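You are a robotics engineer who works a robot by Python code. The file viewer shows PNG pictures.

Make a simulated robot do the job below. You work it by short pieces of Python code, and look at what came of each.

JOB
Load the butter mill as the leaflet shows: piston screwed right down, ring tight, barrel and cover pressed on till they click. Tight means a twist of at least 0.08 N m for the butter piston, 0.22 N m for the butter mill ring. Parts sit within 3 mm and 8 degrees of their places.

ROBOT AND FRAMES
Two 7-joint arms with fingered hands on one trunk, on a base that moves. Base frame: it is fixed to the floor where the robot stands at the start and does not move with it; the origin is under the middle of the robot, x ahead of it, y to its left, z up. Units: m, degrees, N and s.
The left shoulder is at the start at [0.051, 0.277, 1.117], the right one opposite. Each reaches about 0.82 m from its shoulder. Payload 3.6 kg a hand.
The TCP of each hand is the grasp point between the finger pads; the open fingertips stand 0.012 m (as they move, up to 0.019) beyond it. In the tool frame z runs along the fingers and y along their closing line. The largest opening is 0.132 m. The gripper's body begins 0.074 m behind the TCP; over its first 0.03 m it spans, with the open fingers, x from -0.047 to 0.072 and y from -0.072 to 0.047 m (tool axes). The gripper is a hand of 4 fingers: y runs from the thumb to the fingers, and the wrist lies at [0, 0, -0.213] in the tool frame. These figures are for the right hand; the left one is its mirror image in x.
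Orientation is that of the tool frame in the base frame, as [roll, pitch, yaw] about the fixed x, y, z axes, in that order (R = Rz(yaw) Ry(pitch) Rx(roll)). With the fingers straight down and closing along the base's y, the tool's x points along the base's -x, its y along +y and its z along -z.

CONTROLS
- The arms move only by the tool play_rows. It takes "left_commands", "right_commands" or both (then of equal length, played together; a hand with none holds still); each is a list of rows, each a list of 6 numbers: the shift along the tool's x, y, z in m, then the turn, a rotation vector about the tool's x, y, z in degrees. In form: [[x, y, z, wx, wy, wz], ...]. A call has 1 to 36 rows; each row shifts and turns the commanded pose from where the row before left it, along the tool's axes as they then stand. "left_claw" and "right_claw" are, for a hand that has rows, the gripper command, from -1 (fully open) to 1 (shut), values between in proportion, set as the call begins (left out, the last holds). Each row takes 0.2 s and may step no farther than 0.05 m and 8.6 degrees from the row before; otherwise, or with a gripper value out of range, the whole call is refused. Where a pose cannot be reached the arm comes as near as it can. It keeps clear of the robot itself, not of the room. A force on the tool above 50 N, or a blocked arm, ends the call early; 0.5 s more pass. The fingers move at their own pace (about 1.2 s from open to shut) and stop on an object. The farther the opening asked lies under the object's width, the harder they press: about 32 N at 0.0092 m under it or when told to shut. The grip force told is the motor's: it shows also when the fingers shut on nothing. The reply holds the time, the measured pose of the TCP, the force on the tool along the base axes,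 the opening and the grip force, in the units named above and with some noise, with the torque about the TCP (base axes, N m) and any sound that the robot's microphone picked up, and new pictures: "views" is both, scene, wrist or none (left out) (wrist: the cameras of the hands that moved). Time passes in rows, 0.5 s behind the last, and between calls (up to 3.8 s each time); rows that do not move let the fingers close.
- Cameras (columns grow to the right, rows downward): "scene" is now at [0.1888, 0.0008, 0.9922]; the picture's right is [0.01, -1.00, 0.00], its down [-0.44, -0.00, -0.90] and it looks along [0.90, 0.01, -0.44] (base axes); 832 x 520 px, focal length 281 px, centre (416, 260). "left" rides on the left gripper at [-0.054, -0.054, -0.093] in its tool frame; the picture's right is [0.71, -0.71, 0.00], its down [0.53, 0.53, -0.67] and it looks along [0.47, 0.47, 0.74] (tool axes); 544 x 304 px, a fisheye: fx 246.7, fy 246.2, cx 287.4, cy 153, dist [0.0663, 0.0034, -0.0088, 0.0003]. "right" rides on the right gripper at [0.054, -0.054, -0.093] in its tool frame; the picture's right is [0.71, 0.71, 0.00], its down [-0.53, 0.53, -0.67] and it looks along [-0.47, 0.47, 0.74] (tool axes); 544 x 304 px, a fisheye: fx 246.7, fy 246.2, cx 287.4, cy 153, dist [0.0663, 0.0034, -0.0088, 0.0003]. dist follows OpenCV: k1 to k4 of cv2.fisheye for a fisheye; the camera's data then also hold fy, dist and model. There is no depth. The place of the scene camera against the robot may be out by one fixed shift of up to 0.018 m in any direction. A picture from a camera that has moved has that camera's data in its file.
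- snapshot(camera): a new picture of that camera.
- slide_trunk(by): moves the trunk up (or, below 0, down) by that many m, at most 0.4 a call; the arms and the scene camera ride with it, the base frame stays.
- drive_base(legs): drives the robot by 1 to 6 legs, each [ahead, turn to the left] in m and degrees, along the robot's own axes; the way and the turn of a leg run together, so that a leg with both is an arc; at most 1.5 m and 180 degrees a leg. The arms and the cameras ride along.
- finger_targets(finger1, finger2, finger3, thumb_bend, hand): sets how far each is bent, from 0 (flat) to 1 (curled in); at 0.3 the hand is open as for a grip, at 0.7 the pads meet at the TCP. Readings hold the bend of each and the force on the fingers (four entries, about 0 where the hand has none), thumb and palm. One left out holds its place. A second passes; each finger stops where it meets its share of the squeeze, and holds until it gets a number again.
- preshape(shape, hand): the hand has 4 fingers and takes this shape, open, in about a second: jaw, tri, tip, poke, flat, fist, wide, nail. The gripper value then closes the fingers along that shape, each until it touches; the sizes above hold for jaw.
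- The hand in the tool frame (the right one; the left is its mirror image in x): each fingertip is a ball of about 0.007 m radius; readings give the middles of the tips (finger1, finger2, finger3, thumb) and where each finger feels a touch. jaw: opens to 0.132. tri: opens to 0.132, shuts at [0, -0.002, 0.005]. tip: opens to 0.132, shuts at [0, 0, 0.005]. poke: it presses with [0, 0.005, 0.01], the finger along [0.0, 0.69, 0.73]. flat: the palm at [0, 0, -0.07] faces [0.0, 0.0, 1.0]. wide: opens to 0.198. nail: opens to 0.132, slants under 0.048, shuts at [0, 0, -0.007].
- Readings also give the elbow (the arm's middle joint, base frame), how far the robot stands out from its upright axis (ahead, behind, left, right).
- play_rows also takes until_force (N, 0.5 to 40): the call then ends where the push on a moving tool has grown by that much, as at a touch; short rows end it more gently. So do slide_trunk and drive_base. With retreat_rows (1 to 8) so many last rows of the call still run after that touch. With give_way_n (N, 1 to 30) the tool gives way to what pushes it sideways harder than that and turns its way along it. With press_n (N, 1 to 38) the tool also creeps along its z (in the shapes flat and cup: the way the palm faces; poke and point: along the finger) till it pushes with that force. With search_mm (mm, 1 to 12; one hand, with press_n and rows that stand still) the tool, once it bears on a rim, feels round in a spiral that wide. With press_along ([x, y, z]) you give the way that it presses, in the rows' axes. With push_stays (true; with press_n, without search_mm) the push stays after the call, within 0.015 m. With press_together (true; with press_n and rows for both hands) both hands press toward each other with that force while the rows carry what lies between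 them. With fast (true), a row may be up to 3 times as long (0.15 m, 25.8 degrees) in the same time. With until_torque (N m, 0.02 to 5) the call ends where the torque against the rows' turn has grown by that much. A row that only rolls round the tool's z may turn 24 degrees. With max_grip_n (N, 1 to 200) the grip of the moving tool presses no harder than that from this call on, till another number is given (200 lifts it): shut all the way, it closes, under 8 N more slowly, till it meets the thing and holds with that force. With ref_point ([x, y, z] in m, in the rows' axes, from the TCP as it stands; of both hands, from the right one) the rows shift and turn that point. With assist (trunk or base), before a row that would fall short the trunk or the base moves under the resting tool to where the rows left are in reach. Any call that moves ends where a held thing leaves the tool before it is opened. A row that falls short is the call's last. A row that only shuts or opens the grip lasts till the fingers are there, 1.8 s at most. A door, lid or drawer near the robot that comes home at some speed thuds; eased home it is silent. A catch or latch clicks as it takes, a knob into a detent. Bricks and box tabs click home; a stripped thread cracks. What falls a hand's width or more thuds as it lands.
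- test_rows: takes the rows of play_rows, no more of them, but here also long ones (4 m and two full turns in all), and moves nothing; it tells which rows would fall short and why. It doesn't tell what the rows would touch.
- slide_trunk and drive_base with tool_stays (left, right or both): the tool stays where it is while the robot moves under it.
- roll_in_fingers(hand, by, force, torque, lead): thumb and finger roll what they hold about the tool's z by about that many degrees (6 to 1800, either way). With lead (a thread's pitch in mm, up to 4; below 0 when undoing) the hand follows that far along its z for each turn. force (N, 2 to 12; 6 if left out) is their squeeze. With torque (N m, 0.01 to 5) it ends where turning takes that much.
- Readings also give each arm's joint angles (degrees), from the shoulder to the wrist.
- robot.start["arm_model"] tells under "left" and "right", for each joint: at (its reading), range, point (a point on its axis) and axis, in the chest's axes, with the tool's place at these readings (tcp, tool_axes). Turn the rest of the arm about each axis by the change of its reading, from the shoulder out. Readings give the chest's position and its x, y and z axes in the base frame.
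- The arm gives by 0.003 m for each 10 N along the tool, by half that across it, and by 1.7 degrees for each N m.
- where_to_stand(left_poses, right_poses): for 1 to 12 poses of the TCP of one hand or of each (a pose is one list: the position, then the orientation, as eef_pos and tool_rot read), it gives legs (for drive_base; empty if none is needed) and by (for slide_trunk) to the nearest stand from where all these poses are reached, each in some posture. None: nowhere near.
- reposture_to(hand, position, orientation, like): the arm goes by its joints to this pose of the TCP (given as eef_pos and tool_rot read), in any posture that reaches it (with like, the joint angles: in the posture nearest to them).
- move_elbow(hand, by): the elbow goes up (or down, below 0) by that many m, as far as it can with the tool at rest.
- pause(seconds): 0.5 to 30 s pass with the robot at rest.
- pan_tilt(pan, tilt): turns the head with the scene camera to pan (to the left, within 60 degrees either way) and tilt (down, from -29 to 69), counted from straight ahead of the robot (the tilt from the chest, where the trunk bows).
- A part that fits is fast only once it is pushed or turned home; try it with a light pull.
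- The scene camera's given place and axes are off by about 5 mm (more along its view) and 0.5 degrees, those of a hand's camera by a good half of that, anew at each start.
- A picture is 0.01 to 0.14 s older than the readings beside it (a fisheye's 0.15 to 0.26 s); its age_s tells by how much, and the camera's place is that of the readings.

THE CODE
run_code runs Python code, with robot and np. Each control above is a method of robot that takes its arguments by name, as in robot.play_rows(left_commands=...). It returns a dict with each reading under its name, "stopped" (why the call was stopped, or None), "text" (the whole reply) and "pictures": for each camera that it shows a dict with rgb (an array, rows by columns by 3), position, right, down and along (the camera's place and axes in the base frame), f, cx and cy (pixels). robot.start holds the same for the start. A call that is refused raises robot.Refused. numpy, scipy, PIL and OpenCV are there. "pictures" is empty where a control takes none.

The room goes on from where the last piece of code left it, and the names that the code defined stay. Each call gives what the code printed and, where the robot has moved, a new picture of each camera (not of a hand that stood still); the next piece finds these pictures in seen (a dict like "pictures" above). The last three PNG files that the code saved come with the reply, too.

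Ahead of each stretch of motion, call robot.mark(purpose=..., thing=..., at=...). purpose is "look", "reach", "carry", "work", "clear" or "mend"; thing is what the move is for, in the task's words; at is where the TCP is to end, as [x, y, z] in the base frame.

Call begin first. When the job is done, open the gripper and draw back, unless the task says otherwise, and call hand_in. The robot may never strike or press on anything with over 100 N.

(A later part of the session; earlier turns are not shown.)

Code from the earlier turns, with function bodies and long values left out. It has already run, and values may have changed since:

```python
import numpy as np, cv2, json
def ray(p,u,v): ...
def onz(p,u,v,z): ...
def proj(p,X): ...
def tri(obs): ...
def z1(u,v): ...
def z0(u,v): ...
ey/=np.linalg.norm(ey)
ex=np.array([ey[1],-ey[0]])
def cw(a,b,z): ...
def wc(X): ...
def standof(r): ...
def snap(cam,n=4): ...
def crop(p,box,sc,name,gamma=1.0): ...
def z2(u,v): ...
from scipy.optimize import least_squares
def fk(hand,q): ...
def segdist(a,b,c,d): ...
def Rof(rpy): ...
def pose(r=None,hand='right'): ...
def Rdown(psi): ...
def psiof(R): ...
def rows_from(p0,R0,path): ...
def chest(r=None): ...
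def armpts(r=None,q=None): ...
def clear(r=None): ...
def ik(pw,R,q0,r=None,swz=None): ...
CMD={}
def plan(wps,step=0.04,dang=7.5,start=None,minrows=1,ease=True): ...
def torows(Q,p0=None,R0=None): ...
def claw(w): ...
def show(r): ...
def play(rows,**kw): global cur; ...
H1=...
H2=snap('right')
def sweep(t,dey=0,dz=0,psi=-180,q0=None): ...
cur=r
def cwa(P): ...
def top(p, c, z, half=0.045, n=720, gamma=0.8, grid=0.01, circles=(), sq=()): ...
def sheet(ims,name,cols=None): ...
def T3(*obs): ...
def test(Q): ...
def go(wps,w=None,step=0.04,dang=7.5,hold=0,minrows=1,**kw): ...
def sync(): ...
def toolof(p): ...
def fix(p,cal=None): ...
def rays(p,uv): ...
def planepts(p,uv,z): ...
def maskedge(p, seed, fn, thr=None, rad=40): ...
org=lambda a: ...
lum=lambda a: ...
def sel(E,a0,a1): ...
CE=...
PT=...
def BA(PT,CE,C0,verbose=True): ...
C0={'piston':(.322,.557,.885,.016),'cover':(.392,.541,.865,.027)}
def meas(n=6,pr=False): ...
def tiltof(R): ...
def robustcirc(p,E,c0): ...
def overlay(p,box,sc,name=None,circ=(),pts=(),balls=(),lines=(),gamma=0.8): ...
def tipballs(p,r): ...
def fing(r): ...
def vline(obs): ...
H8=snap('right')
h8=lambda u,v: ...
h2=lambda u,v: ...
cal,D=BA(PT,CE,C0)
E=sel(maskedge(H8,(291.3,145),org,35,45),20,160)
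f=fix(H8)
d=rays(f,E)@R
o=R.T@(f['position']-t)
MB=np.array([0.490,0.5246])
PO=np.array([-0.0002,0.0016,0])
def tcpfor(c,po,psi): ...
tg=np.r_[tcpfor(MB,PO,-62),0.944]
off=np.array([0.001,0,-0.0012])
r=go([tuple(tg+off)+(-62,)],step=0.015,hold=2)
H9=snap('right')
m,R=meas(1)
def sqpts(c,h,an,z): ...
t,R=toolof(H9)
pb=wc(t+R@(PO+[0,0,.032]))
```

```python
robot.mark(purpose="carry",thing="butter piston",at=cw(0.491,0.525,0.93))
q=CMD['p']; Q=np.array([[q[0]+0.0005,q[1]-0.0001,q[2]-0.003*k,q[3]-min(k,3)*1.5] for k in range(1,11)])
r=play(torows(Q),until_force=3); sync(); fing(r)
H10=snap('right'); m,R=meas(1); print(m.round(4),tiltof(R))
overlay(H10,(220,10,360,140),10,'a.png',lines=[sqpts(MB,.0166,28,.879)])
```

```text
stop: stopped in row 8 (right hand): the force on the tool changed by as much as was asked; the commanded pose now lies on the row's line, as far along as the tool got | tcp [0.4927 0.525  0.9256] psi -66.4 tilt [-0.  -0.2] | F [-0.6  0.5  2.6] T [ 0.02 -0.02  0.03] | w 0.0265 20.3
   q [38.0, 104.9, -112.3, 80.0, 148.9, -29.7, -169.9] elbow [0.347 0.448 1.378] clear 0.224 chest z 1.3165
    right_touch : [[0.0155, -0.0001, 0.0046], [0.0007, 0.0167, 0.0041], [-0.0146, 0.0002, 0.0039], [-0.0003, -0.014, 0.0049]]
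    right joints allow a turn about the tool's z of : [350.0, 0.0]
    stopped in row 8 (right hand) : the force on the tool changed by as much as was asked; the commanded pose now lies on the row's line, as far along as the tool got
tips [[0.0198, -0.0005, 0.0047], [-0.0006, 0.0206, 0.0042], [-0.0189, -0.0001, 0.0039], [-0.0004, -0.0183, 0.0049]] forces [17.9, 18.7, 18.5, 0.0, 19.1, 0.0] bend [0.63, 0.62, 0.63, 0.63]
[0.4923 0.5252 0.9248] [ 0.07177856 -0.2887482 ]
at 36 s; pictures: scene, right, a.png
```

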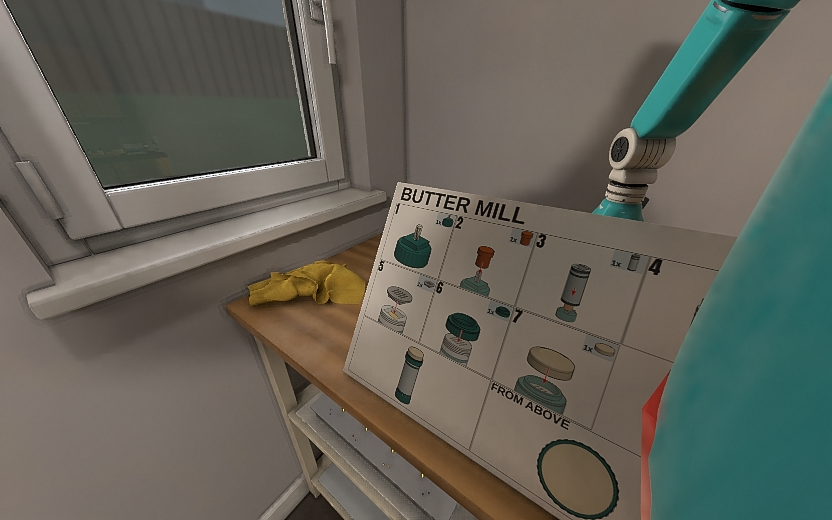

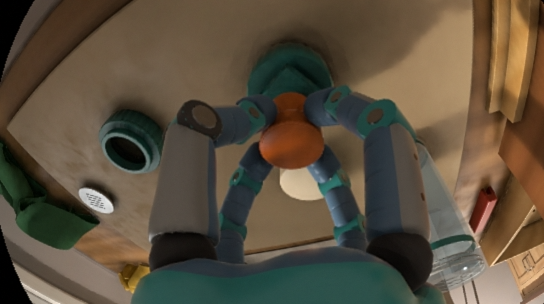

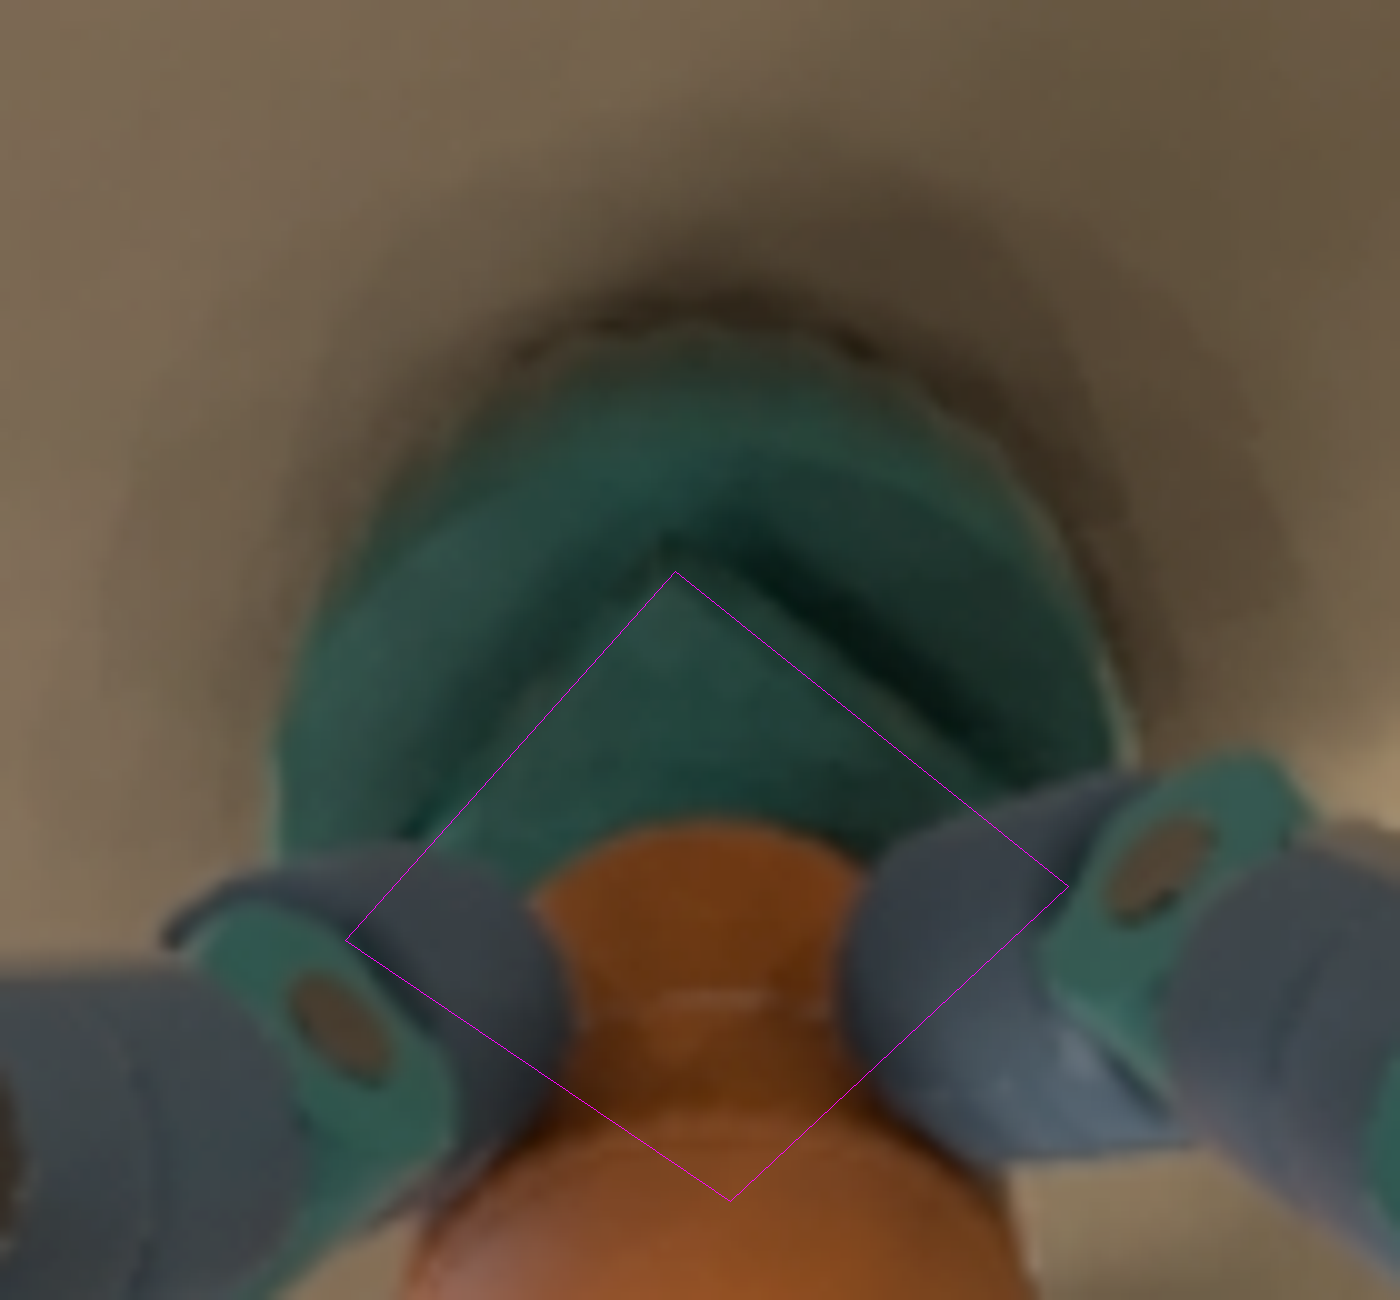

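```python
robot.mark(purpose="work",thing="butter piston",at=cw(0.491,0.525,0.92))
def turn(deg,per=20,**kw):
    n=int(np.ceil(abs(deg)/per)); a0=psiof(pose()[1])
    r=play([[0,0,0,0,0,deg/n]]*n,**kw)
    if r['stopped'] is None: CMD['p'][3]-=deg
    else:
        import re
        mm=re.search(r'row (\d+)',r['stopped']); CMD['p'][3]-=deg/n*(int(mm.group(1)) if mm else n)
    sync(); return r
r=turn(320,press_n=6,until_torque=0.1,ref_point=[float(v) for v in PO]); fing(r); print(CMD['p'])
H11=snap('right'); m,R=meas(1); print(m.round(4),tiltof(R))
overlay(H11,(220,10,360,140),10,'a.png',lines=[sqpts(MB,.0166,28,.879)])
```

```text
stop: None | tcp [0.4911 0.5267 0.923 ] psi -26.6 tilt [-0. -0.] | F [-0.5  0.9  4. ] T [-0.02  0.02  0.04] | w 0.0265 20.4
   q [51.9, 103.5, -129.0, 79.4, 154.9, -28.2, 145.6] elbow [0.347 0.459 1.377] clear 0.227 chest z 1.3166
    right_touch : [[0.017, 0.0002, 0.0048], [0.0002, 0.017, 0.0039], [-0.0162, 0.0006, 0.0039], [0.0008, -0.0136, 0.0039]]
    right joints allow a turn about the tool's z of : [30.0, -320.0]
tips [[0.0198, -0.0005, 0.0047], [-0.0006, 0.0206, 0.0042], [-0.0189, -0.0001, 0.0039], [-0.0004, -0.0183, 0.0049]] forces [18.0, 18.4, 18.9, 0.0, 19.8, 0.1] bend [0.63, 0.62, 0.63, 0.63]
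[   0.4911214     0.52670895    0.923      -386.6       ]
[0.4915 0.5259 0.9222] [0.07955815 0.06931943]
at 40 s; pictures: scene, right, a.png
```

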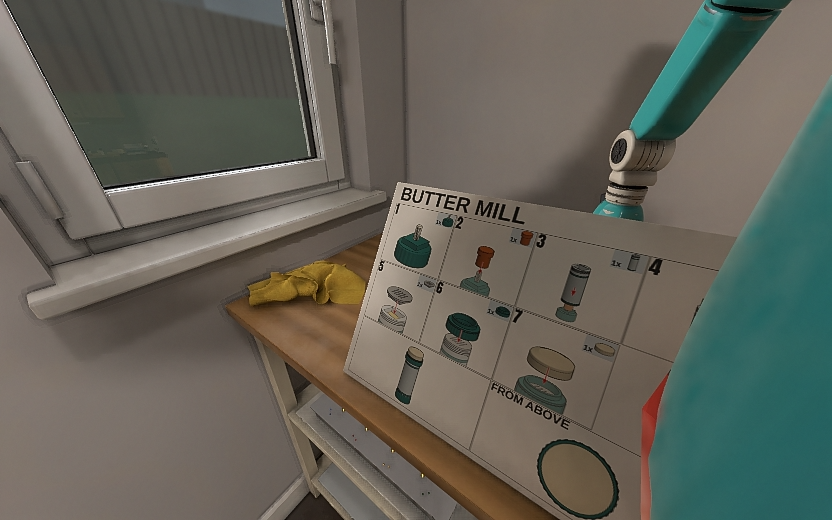

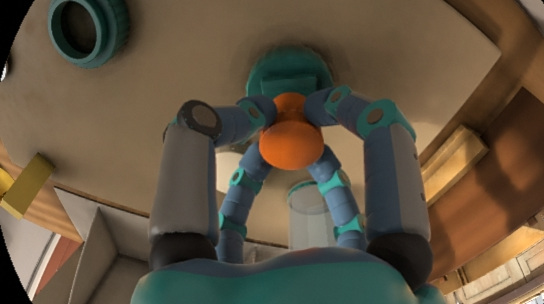

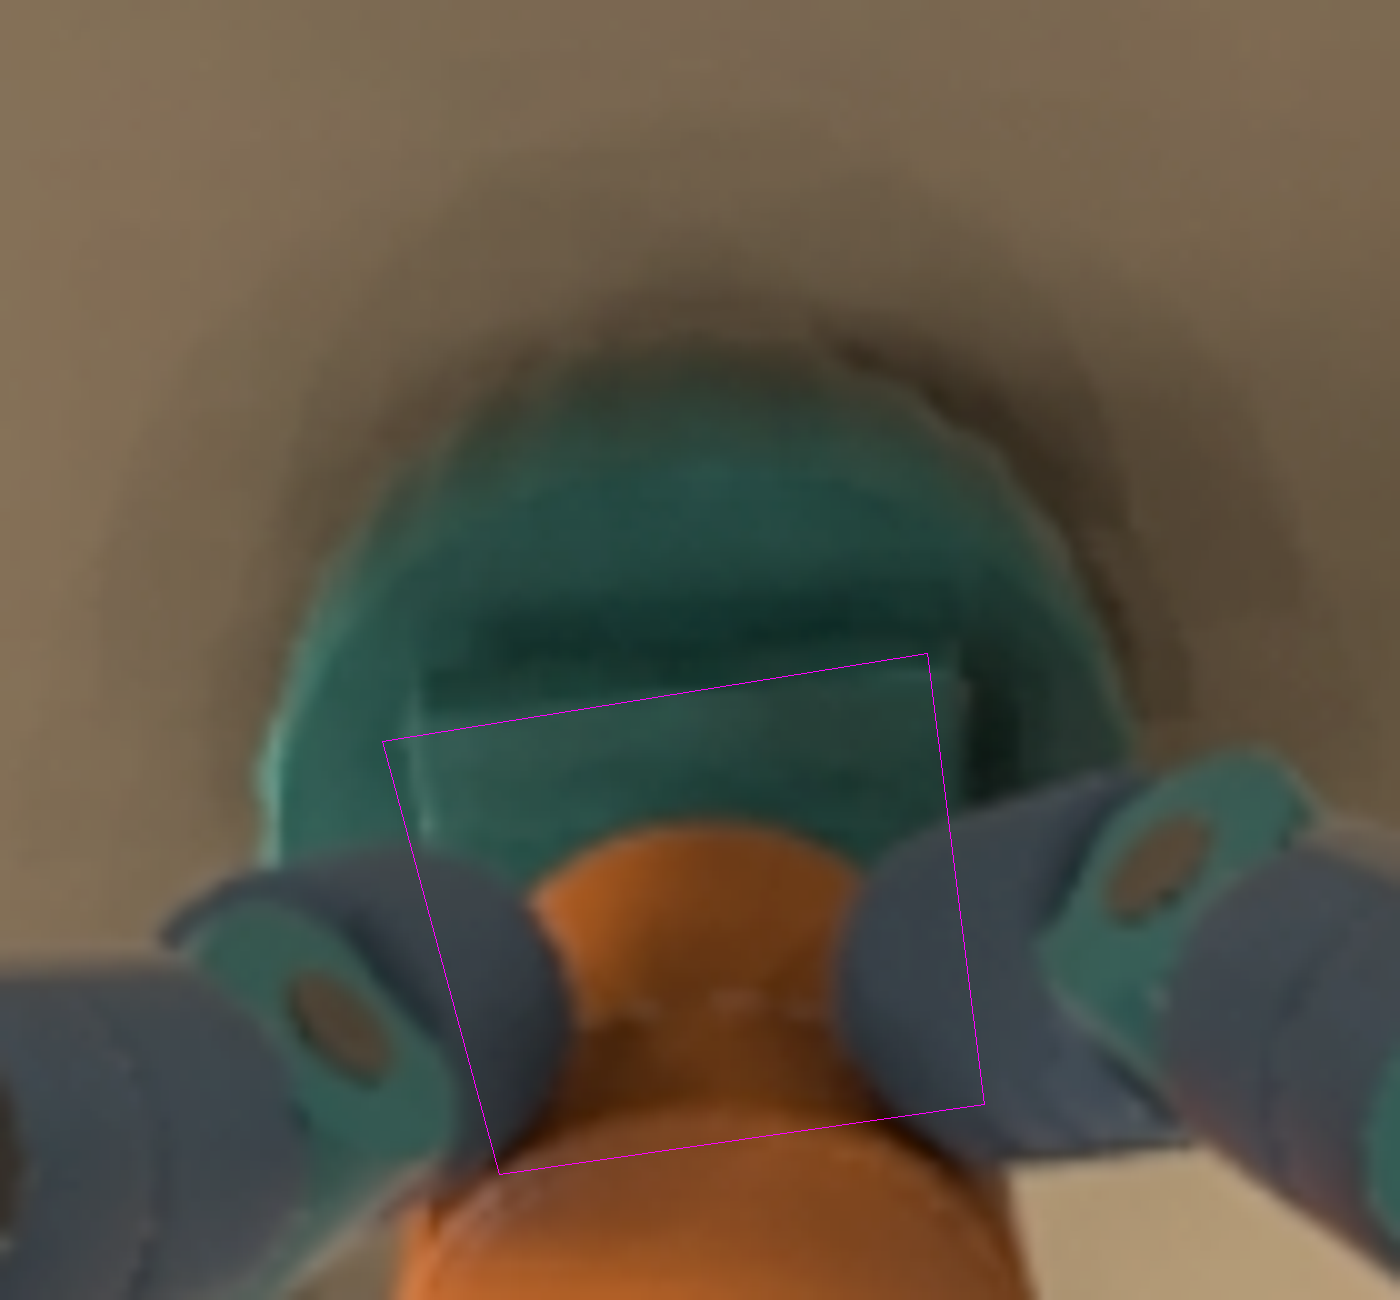

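```python
def unwind(deg,w,lift=0.0012,po=None):
    n=int(np.ceil(deg/23.5)); po=PO if po is None else po
    r=play([[0,0,-lift,0,0,0],[0]*6]+[[0,0,0,0,0,-deg/n]]*n,right_claw=claw(w),ref_point=[float(v) for v in po])
    CMD['p'][3]+=deg; sync(); return r
def stroke(deg,per=20,po=None,**kw):
    n=int(np.ceil(deg/per)); po=PO if po is None else po
    r=play([[0]*6]*2+[[0,0,0,0,0,deg/n]]*n,right_claw=1.0,ref_point=[float(v) for v in po],**kw)
    if r['stopped'] is None: CMD['p'][3]-=deg
    else:
        import re
        mm=re.search(r'row (\d+)',r['stopped']); CMD['p'][3]-=deg/n*(int(mm.group(1))-2 if mm else n)
    sync(); return r
robot.mark(purpose="work",thing="butter piston",at=cw(0.491,0.525,0.92))
r=unwind(320,0.046); fing(r)
H12=snap('right')
t,R=toolof(H12); pb=wc(t+R@(PO+[0,0,.032]))
overlay(H12,(220,30,360,180),9,'a.png',circ=[(*pb,.0135),(*wc(t+R@PO),.016)],lines=[sqpts(MB,.0166,25,.879)])
```

```text
stop: None | tcp [0.4911 0.5249 0.9217] psi -66.4 tilt [-0.3 -0.1] | F [0.3 0.7 0. ] T [ 0.03  0.02 -0.01] | w 0.0466 0.1
   q [10.1, 104.6, -81.5, 79.8, 143.8, -31.0, -165.9] elbow [0.349 0.437 1.37 ] clear 0.219 chest z 1.3165
    right joints allow a turn about the tool's z of : [350.0, 0.0]
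tips [[0.0294, 0.001, 0.0047], [-0.0004, 0.029, 0.0047], [-0.0287, -0.0003, 0.0051], [0.0009, -0.0294, 0.0053]] forces [0.1, 0.0, 0.0, 0.0, 0.0, 0.0] bend [0.56, 0.56, 0.56, 0.56]
at 44 s; pictures: scene, right, a.png
```

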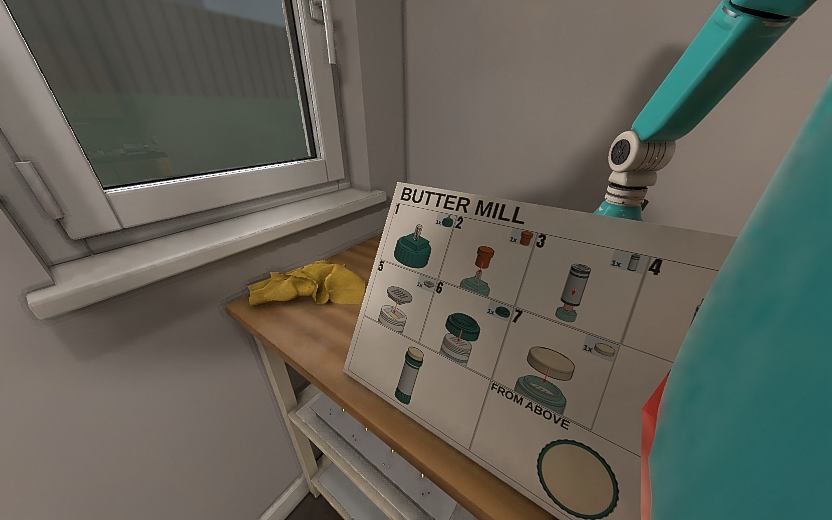

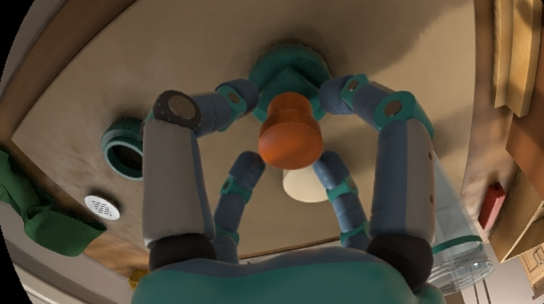

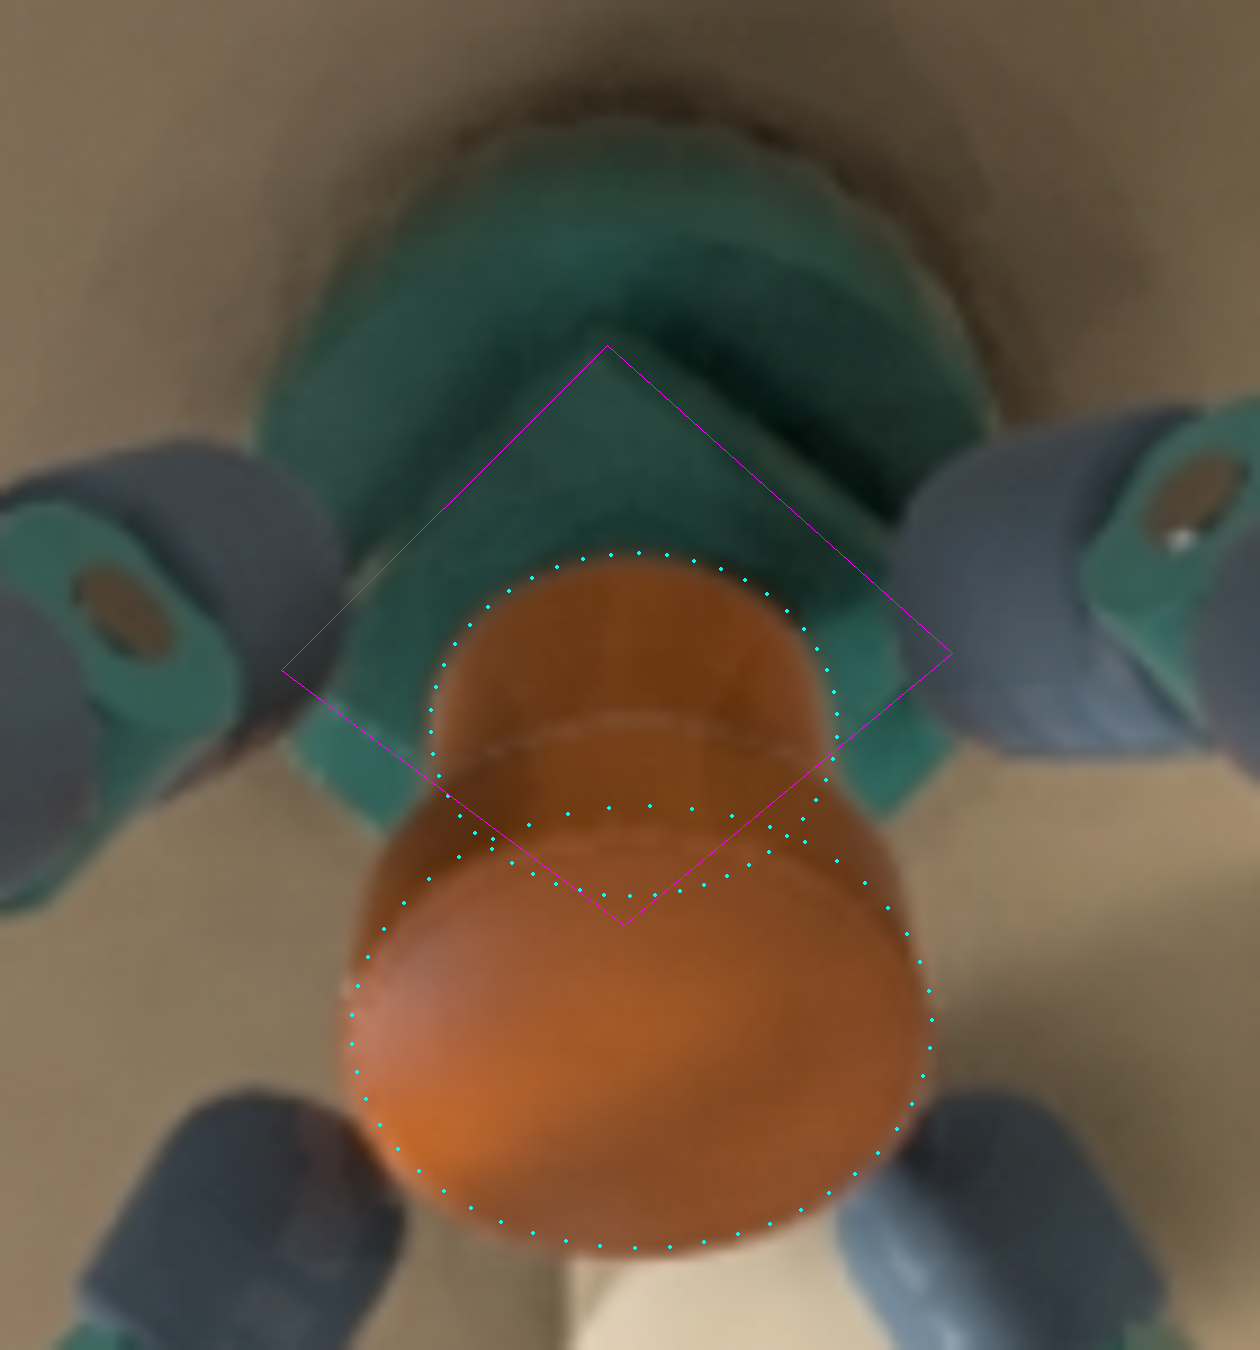

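```python
robot.mark(purpose="work",thing="butter piston",at=cw(0.491,0.525,0.918))
r=stroke(325,press_n=6,until_torque=0.1); fing(r)
H13=snap('right')
t,R=toolof(H13); pb=wc(t+R@(PO+[0,0,.032]))
overlay(H13,(220,30,360,180),9,'a.png',circ=[(*pb,.0135),(*wc(t+R@PO),.016)],lines=[sqpts(MB,.0166,28,.879)])
```

```text
stop: None | tcp [0.4909 0.5262 0.9103] psi -31.5 tilt [0.1 0.1] | F [0.6 1.7 5.7] T [0.   0.02 0.01] | w 0.026 20.2
   q [28.1, 103.0, -102.5, 78.8, 148.8, -28.8, 155.4] elbow [0.352 0.448 1.366] clear 0.219 chest z 1.3166
    right_touch : [[0.0127, 0.0005, 0.0028], [0.0001, 0.0144, 0.0031], [-0.0119, -0.0001, 0.0036], [0.0002, -0.0118, 0.0016]]
    right joints allow a turn about the tool's z of : [20.0, -340.0]
tips [[0.0168, -0.0005, 0.0035], [-0.0001, 0.018, 0.0025], [-0.0161, 0.0003, 0.0024], [-0.0001, -0.0152, 0.0049]] forces [16.1, 16.9, 16.1, 0.0, 18.1, 0.0] bend [0.65, 0.64, 0.66, 0.63]
at 50 s; pictures: scene, right, a.png
```

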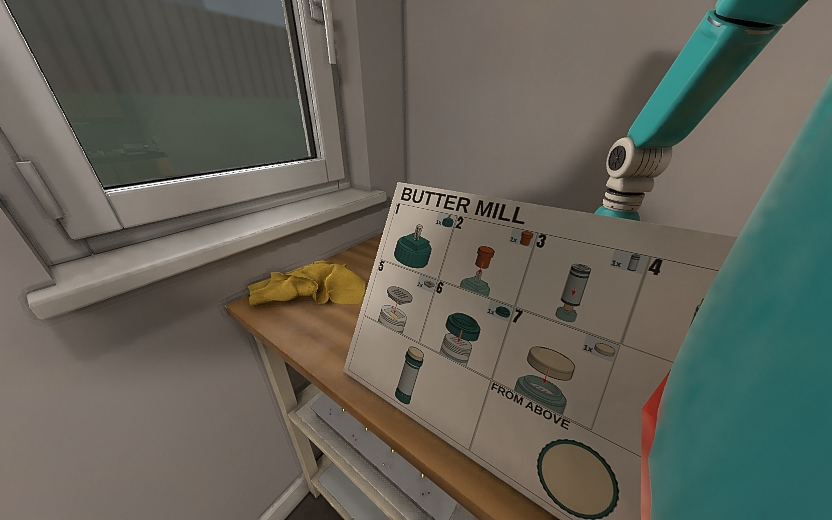

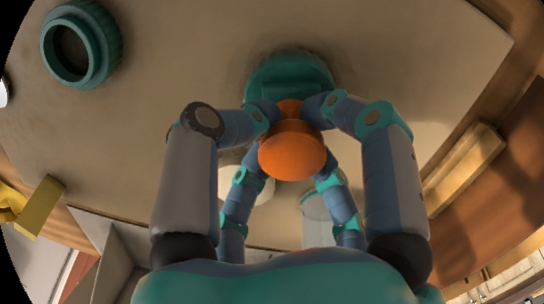

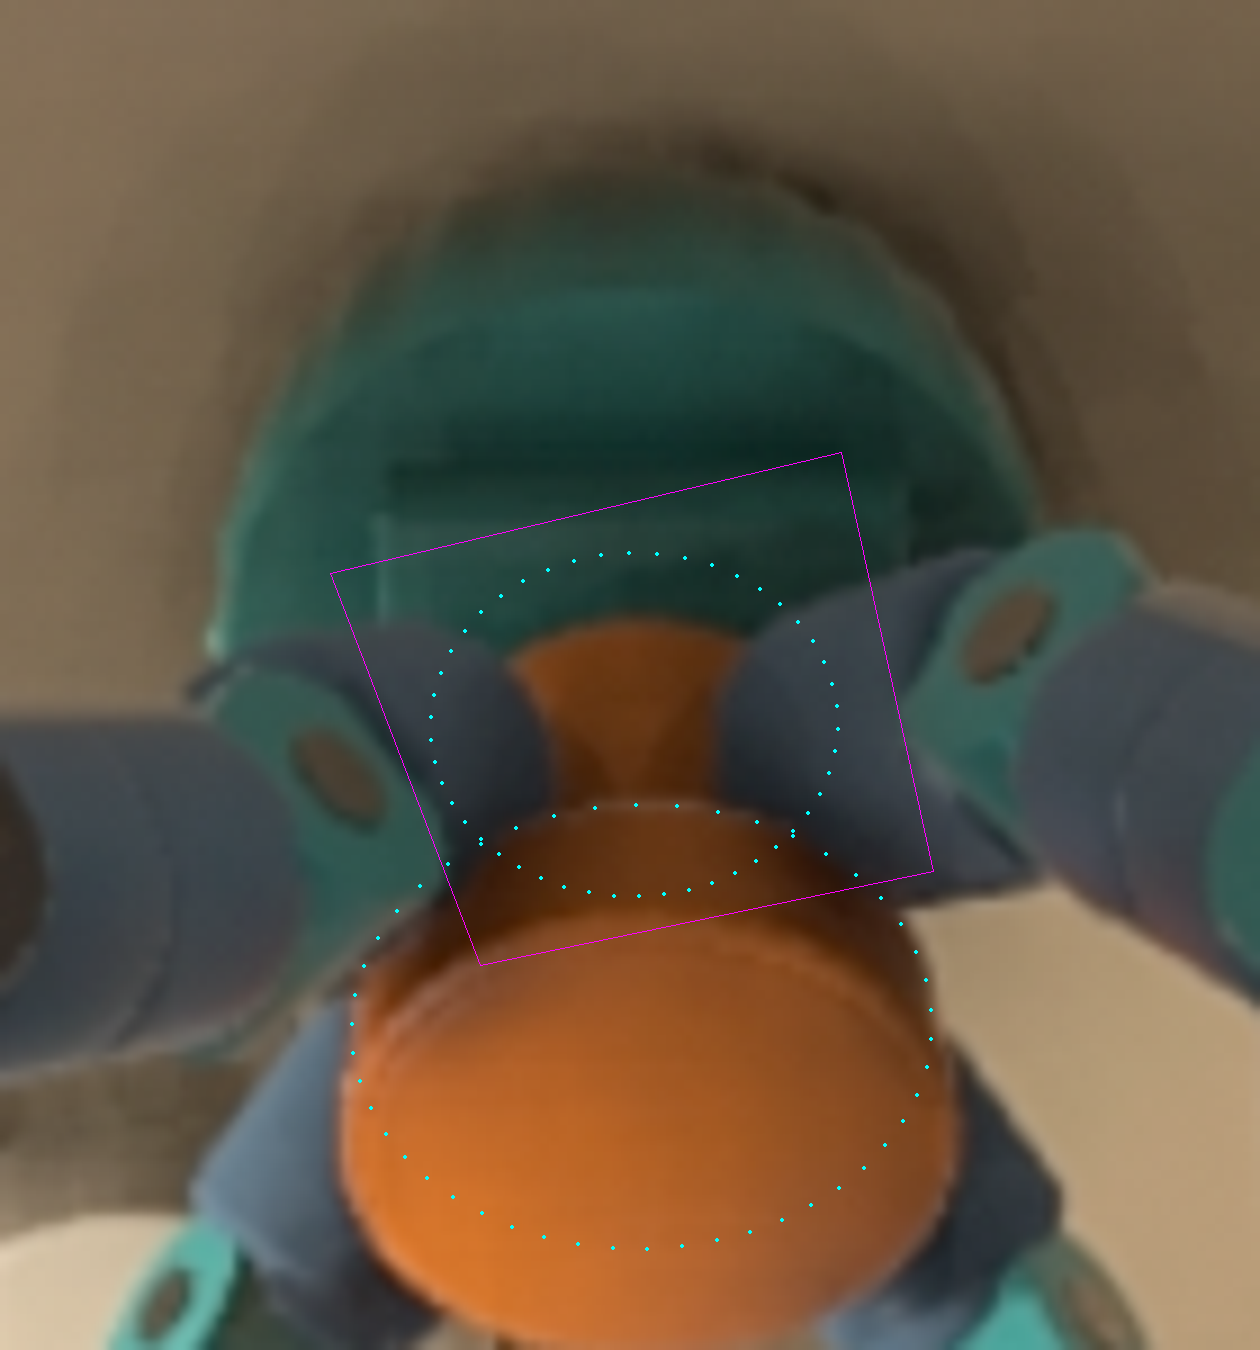

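```python
def pistontop(H):
    t,R=toolof(H); f=fix(H); sc=org(H['rgb'].astype(float)); 
    ys,xs=np.where(sc[125:200,255:330]>35); seed=(255+xs.mean(),125+ys.max()-22)
    E=sel(maskedge(H,seed,org,35,45),20,160); d=rays(f,E)@R; o=R.T@(f['position']-t)
    def res(x):
        X=o+d*((x[2]-o[2])/d[:,2])[:,None]; return np.r_[np.hypot(X[:,0]-x[0],X[:,1]-x[1])-0.016,(x[0]-PO[0])*.3,(x[1]-PO[1])*.3]
    s=least_squares(res,[0,0,0],loss='cauchy',f_scale=2e-4); return s.x.round(4),wc(t+R@s.x).round(4)
for H in (H10,H11,H12,H13): print(*pistontop(H))
def stroke(deg,per=20,po=None,pre=2,**kw):
    n=int(np.ceil(deg/per)); po=PO if po is None else po
    r=play([[0]*6]*pre+[[0,0,0,0,0,deg/n]]*n,ref_point=[float(v) for v in po],**kw)
    if r['stopped'] is None: CMD['p'][3]-=deg
    else:
        import re
        mm=re.search(r'row (\d+)',r['stopped']); CMD['p'][3]-=deg/n*(int(mm.group(1))-pre if mm else n)
    sync(); return r
robot.mark(purpose="work",thing="butter piston",at=cw(0.491,0.525,0.908))
r=unwind(320,0.042,lift=0.0025)
r=play([[0]*6],right_claw=1.0); fing(r)
r=stroke(320,press_n=8,until_torque=0.1); fing(r)
H14=snap('right'); print(*pistontop(H14))
overlay(H14,(220,30,360,190),8,'a.png',lines=[sqpts(MB,.0166,14,.879)])
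```

```text
[-0.0002  0.0016 -0.0005] [0.4907 0.5247 0.9253]
[-0.0001  0.0012 -0.0011] [0.4909 0.5248 0.9233]
[-0.0004  0.0013 -0.001 ] [0.4896 0.5241 0.9211]
[ 0.      0.0014 -0.009 ] [0.4902 0.5255 0.9209]
stop: None | tcp [0.4912 0.5249 0.911 ] psi -71.2 tilt [ 0.  -0.3] | F [ 0.1  0.1 -0.6] T [ 0.01  0.   -0.01] | w 0.0428 0.1
   q [-5.8, 102.3, -62.9, 78.4, 137.3, -32.0, -156.0] elbow [0.355 0.425 1.357] clear 0.215 chest z 1.3169
    right joints allow a turn about the tool's z of : [340.0, -10.0]
stop: None | tcp [0.4911 0.5254 0.9112] psi -71.3 tilt [ 0.  -0.3] | F [-0.3  0.7  0.3] T [-0.01  0.02 -0.03] | w 0.0223 19.7
   q [-5.7, 102.3, -62.9, 78.4, 137.3, -32.2, -155.9] elbow [0.355 0.425 1.357] clear 0.215 chest z 1.3169
    left_mean force : [0.03, -0.1, 0.02]
    right_mean force : [-0.07, -0.11, 0.17]
    right_touch : [[0.0142, 0.0012, 0.0053], [0.0009, 0.0155, 0.0055], [-0.0113, 0.0011, 0.0045], [0.0013, -0.0103, 0.0042]]
    right joints allow a turn about the tool's z of : [340.0, -10.0]
tips [[0.0181, 0.0001, 0.0048], [-0.0002, 0.0174, 0.0055], [-0.0145, -0.0001, 0.0046], [0.0, -0.0149, 0.0042]] forces [19.0, 19.1, 16.8, 0.0, 15.5, 0.1] bend [0.64, 0.63, 0.66, 0.64]
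stop: None | tcp [0.4926 0.5279 0.9085] psi -31.3 tilt [ 0.4 -0.1] | F [0.5 1.7 6.2] T [-0.02  0.1   0.01] | w 0.0228 20.1
   q [16.3, 102.3, -88.6, 78.0, 143.8, -29.6, 159.4] elbow [0.352 0.443 1.361] clear 0.216 chest z 1.3169
    right_touch : [[0.0137, 0.0011, 0.0054], [0.0019, 0.0141, 0.0055], [-0.0107, 0.0002, 0.0043], [0.0007, -0.0107, 0.0038]]
    right joints allow a turn about the tool's z of : [20.0, -340.0]
tips [[0.0181, 0.0001, 0.0048], [-0.0002, 0.0174, 0.0055], [-0.0145, -0.0001, 0.0046], [0.0, -0.0149, 0.0042]] forces [21.8, 20.5, 16.8, 0.0, 16.1, 0.0] bend [0.64, 0.64, 0.66, 0.63]
[ 0.      0.0027 -0.0095] [0.49   0.5254 0.9167]
at 60 s; pictures: scene, right, a.png
```

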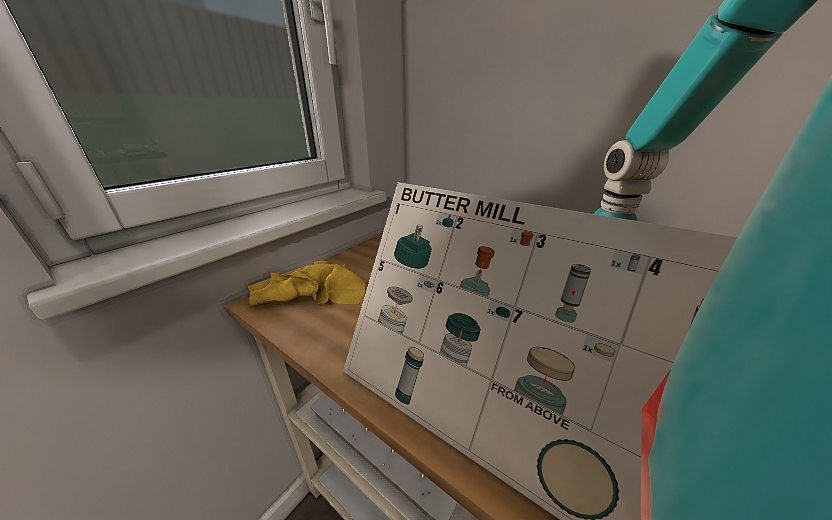

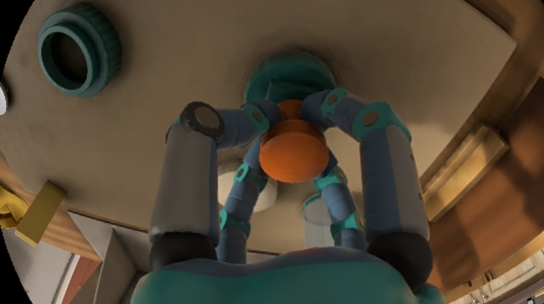

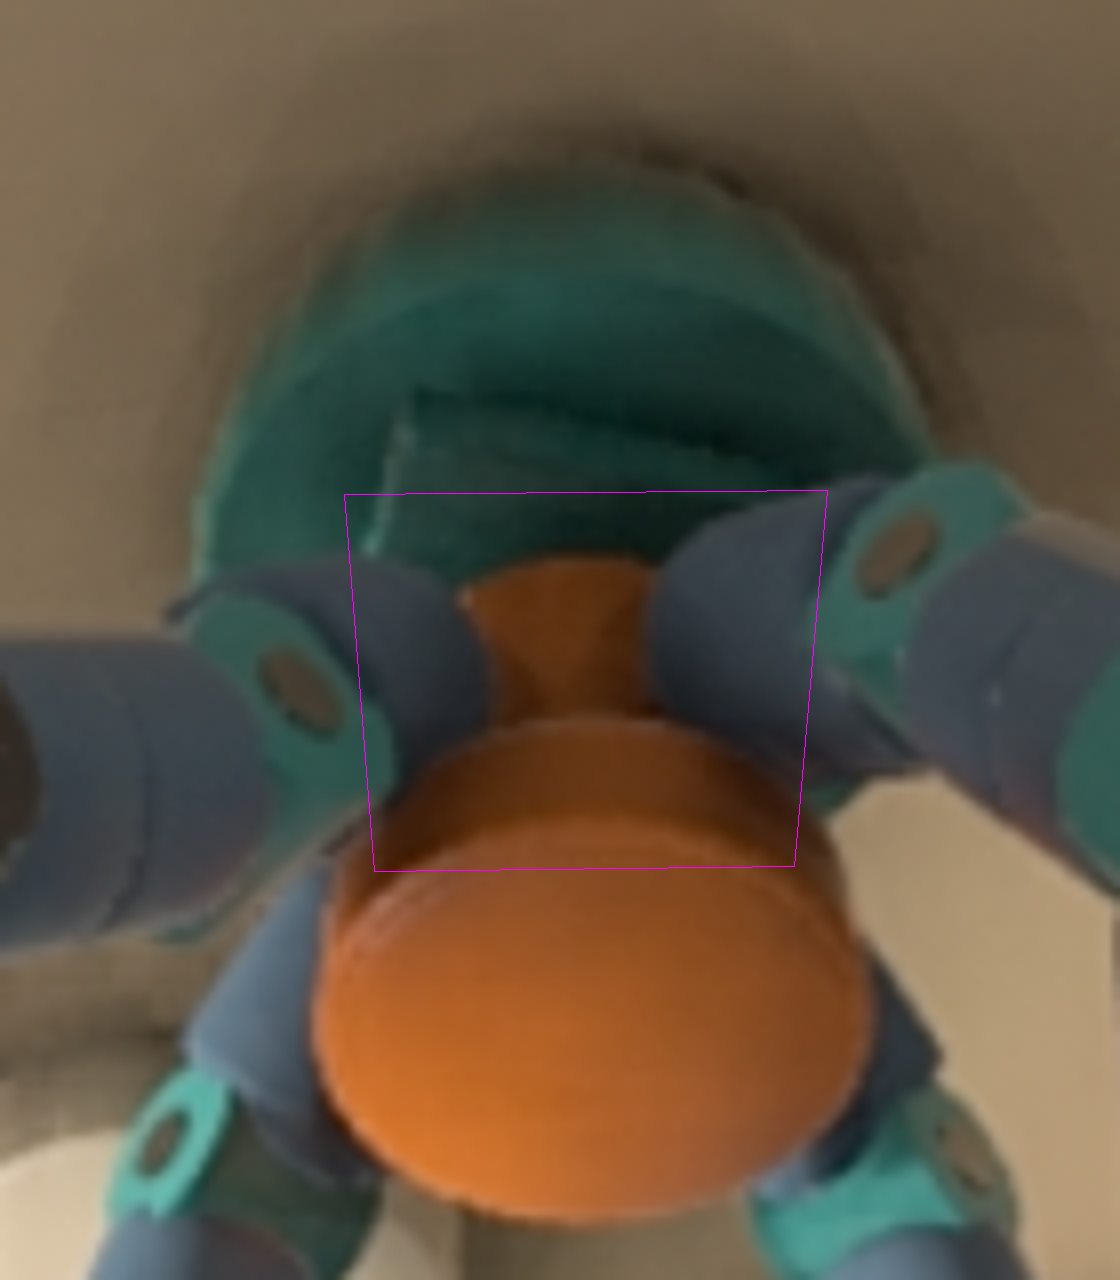

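```python
def gripc(r=None):
    t=np.array((r or cur)['right_fingertips']); return np.array([(t[0,0]+t[2,0])/2,(t[1,1]+t[3,1])/2,0])
def cycle(deg=320,press=8,tq=0.1,w=0.042,lift=0.0025):
    r=unwind(deg,w,lift=lift,po=gripc())
    r=play([[0]*6],right_claw=1.0); fing(r)
    r=stroke(deg,press_n=press,until_torque=tq,po=gripc()); fing(r); return r
robot.mark(purpose="work",thing="butter piston",at=cw(0.491,0.525,0.905))
r=cycle()
H15=snap('right'); print(*pistontop(H15))
overlay(H15,(220,30,360,190),8,'a.png',lines=[sqpts(MB,.0166,0,.879)])
```

```text
stop: None | tcp [0.4927 0.5264 0.9071] psi -71.2 tilt [-0.3 -0.2] | F [-0.   0.1  0. ] T [ 0.03 -0.02 -0.05] | w 0.0428 0.1
   q [-17.9, 99.6, -46.8, 76.5, 131.2, -34.9, -152.8] elbow [0.356 0.414 1.348] clear 0.211 chest z 1.3162
    right joints allow a turn about the tool's z of : [340.0, -20.0]
stop: None | tcp [0.4926 0.5264 0.9069] psi -71.5 tilt [-0.2 -0.3] | F [-0.1  0.1 -0.8] T [-0.02 -0.02 -0.01] | w 0.0209 14.3
   q [-17.8, 99.6, -46.9, 76.6, 131.2, -34.9, -152.5] elbow [0.356 0.414 1.348] clear 0.211 chest z 1.3161
    left_mean force : [-0.13, -0.08, 0.03]
    right_mean force : [-0.1, -0.04, 0.35]
    right_touch : [[0.014, -0.0006, 0.005], [-0.0003, 0.0129, 0.0049], [-0.0104, 0.0002, 0.0049], [-0.001, -0.0119, 0.0046]]
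    right joints allow a turn about the tool's z of : [340.0, -20.0]
tips [[0.0185, 0.0005, 0.005], [-0.0001, 0.0174, 0.0055], [-0.0171, 0.0001, 0.0054], [-0.0005, -0.0154, 0.005]] forces [6.6, 6.8, 6.2, 0.1, 7.2, 0.0] bend [0.63, 0.64, 0.65, 0.64]
stop: None | tcp [0.4925 0.5275 0.903 ] psi -31.2 tilt [ 0.2 -0.2] | F [-1.5 -0.5  6.8] T [0.02 0.02 0.02] | w 0.0209 20.5
   q [7.4, 101.3, -78.3, 77.2, 140.7, -30.6, 161.4] elbow [0.352 0.435 1.351] clear 0.214 chest z 1.3167
    right_touch : [[0.013, -0.0001, 0.0041], [-0.0002, 0.0133, 0.005], [-0.0122, 0.0003, 0.004], [-0.0001, -0.0116, 0.0051]]
    right joints allow a turn about the tool's z of : [10.0, -350.0]
tips [[0.0175, 0.0005, 0.0041], [-0.0006, 0.017, 0.0053], [-0.0153, 0.0004, 0.0038], [-0.0002, -0.0151, 0.0052]] forces [18.5, 20.8, 17.2, 0.0, 21.0, 0.0] bend [0.64, 0.64, 0.65, 0.64]
[ 0.      0.0013 -0.0128] [0.4908 0.5254 0.9138]
at 69 s; pictures: scene, right, a.png
```

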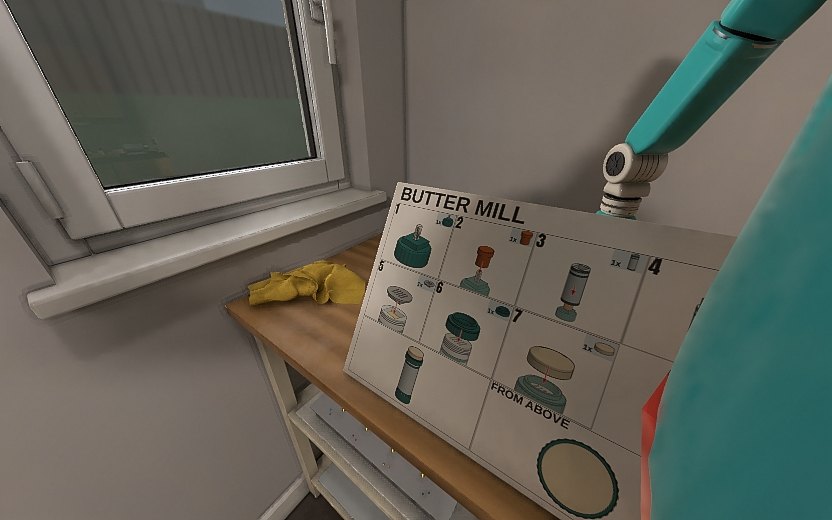

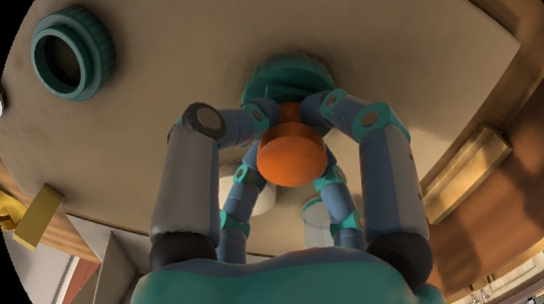

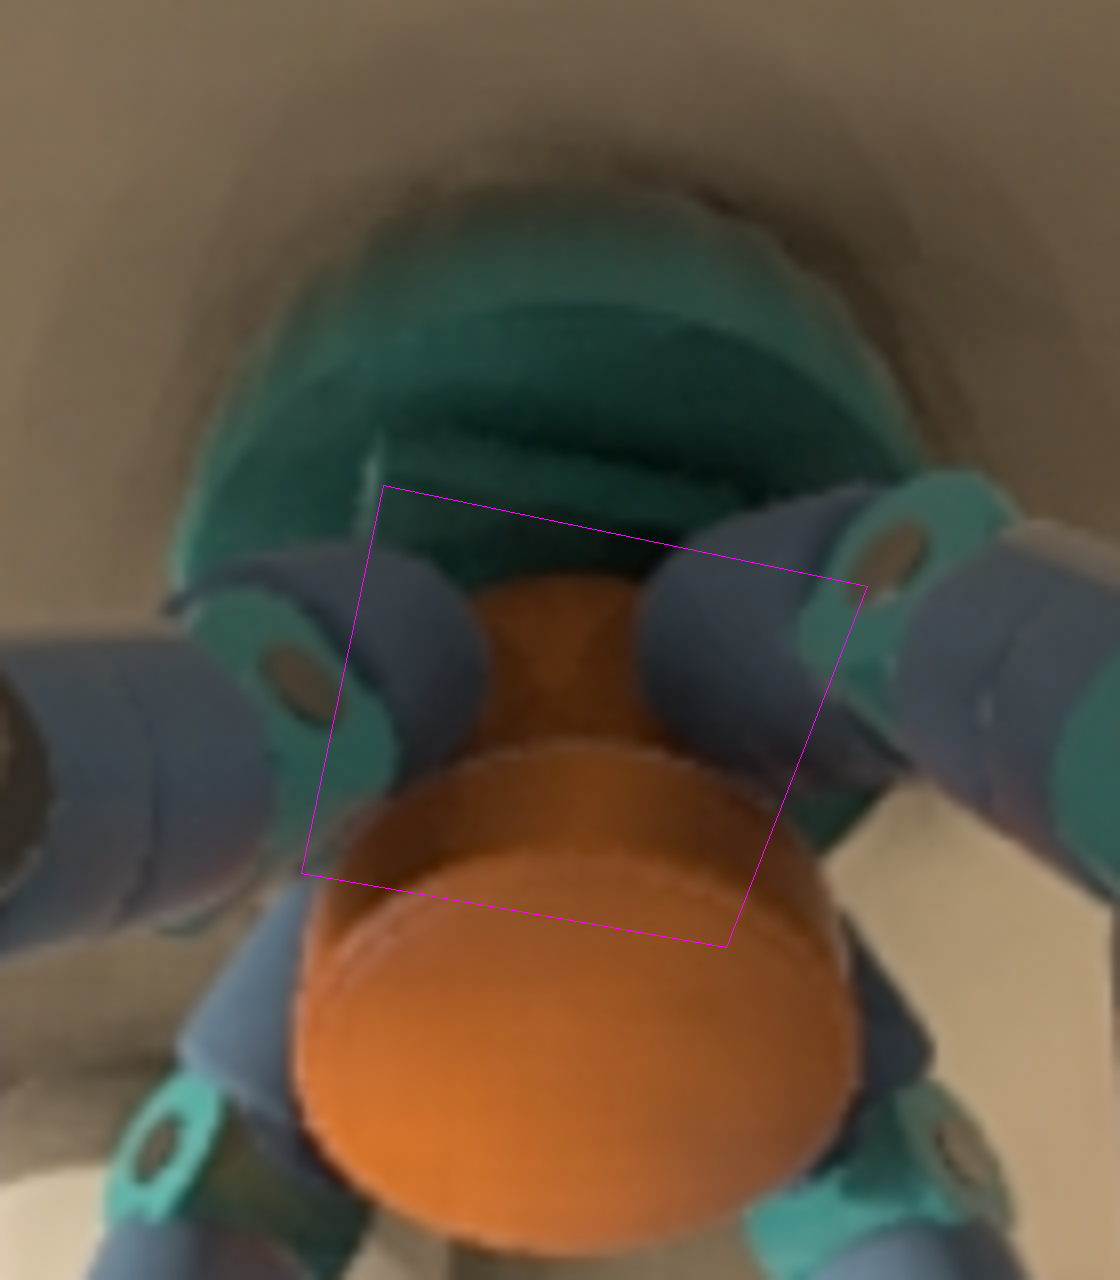

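```python
def unwind(deg,w,lift=0.002,po=None):
    n=int(np.ceil(deg/23.5)); po=PO if po is None else po; l0=min(lift,0.002)
    r=play([[0,0,-l0,0,0,0],[0,0,-(lift-l0),0,0,0]]+[[0,0,0,0,0,-deg/n]]*n,right_claw=claw(w),ref_point=[float(v) for v in po])
    CMD['p'][3]+=deg; sync(); return r
robot.mark(purpose="work",thing="butter piston",at=cw(0.491,0.525,0.903))
r=cycle(press=7,tq=0.08,lift=0.005)
H16=snap('right'); print(*pistontop(H16))
overlay(H16,(220,30,360,190),8,'a.png',lines=[sqpts(MB,.0166,0,.879)])
```

```text
stop: None | tcp [0.4922 0.5264 0.9037] psi -71.2 tilt [ 0.  -0.3] | F [0.2 0.5 0.1] T [ 0.02  0.   -0.01] | w 0.0422 0.2
   q [-24.7, 97.1, -36.5, 75.8, 125.1, -36.9, -149.4] elbow [0.355 0.402 1.34 ] clear 0.209 chest z 1.3174
    right joints allow a turn about the tool's z of : [330.0, -20.0]
stop: None | tcp [0.4921 0.526  0.9035] psi -71.4 tilt [ 0.  -0.3] | F [-0.  -1.1  0.2] T [0.   0.04 0.01] | w 0.0214 14.0
   q [-24.7, 97.1, -36.6, 75.8, 125.1, -36.9, -149.2] elbow [0.355 0.402 1.34 ] clear 0.209 chest z 1.3174
    left_mean force : [-0.08, 0.01, -0.1]
    right_mean force : [-0.09, 0.03, 0.09]
    right_touch : [[0.0114, 0.0002, 0.005], [-0.0004, 0.0128, 0.0058], [-0.0135, 0.0003, 0.0055], [-0.0004, -0.0123, 0.0048]]
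    right joints allow a turn about the tool's z of : [330.0, -20.0]
tips [[0.016, 0.0, 0.005], [-0.0007, 0.0169, 0.0055], [-0.0161, 0.0005, 0.0047], [-0.0006, -0.0161, 0.0054]] forces [12.8, 11.7, 11.5, 0.0, 12.0, 0.0] bend [0.64, 0.64, 0.64, 0.64]
stop: None | tcp [0.4927 0.528  0.8992] psi -31.2 tilt [ 0.3 -0.2] | F [0.6 1.1 6.4] T [ 0.   -0.03  0.11] | w 0.0215 20.2
   q [1.3, 100.3, -70.7, 76.1, 138.4, -31.6, 162.7] elbow [0.351 0.434 1.348] clear 0.212 chest z 1.3173
    right_touch : [[0.0123, 0.0002, 0.0047], [0.0001, 0.0138, 0.0043], [-0.0126, -0.0004, 0.0044], [-0.0003, -0.0122, 0.0037]]
    right joints allow a turn about the tool's z of : [10.0, -350.0]
tips [[0.016, 0.0, 0.005], [0.0007, 0.0173, 0.0043], [-0.0172, 0.0004, 0.0037], [0.0001, -0.0151, 0.0041]] forces [19.5, 19.3, 19.4, 0.0, 20.2, 0.0] bend [0.65, 0.64, 0.65, 0.64]
[ 0.      0.0001 -0.0151] [0.494  0.5277 0.9142]
at 79 s; pictures: scene, a.png
```

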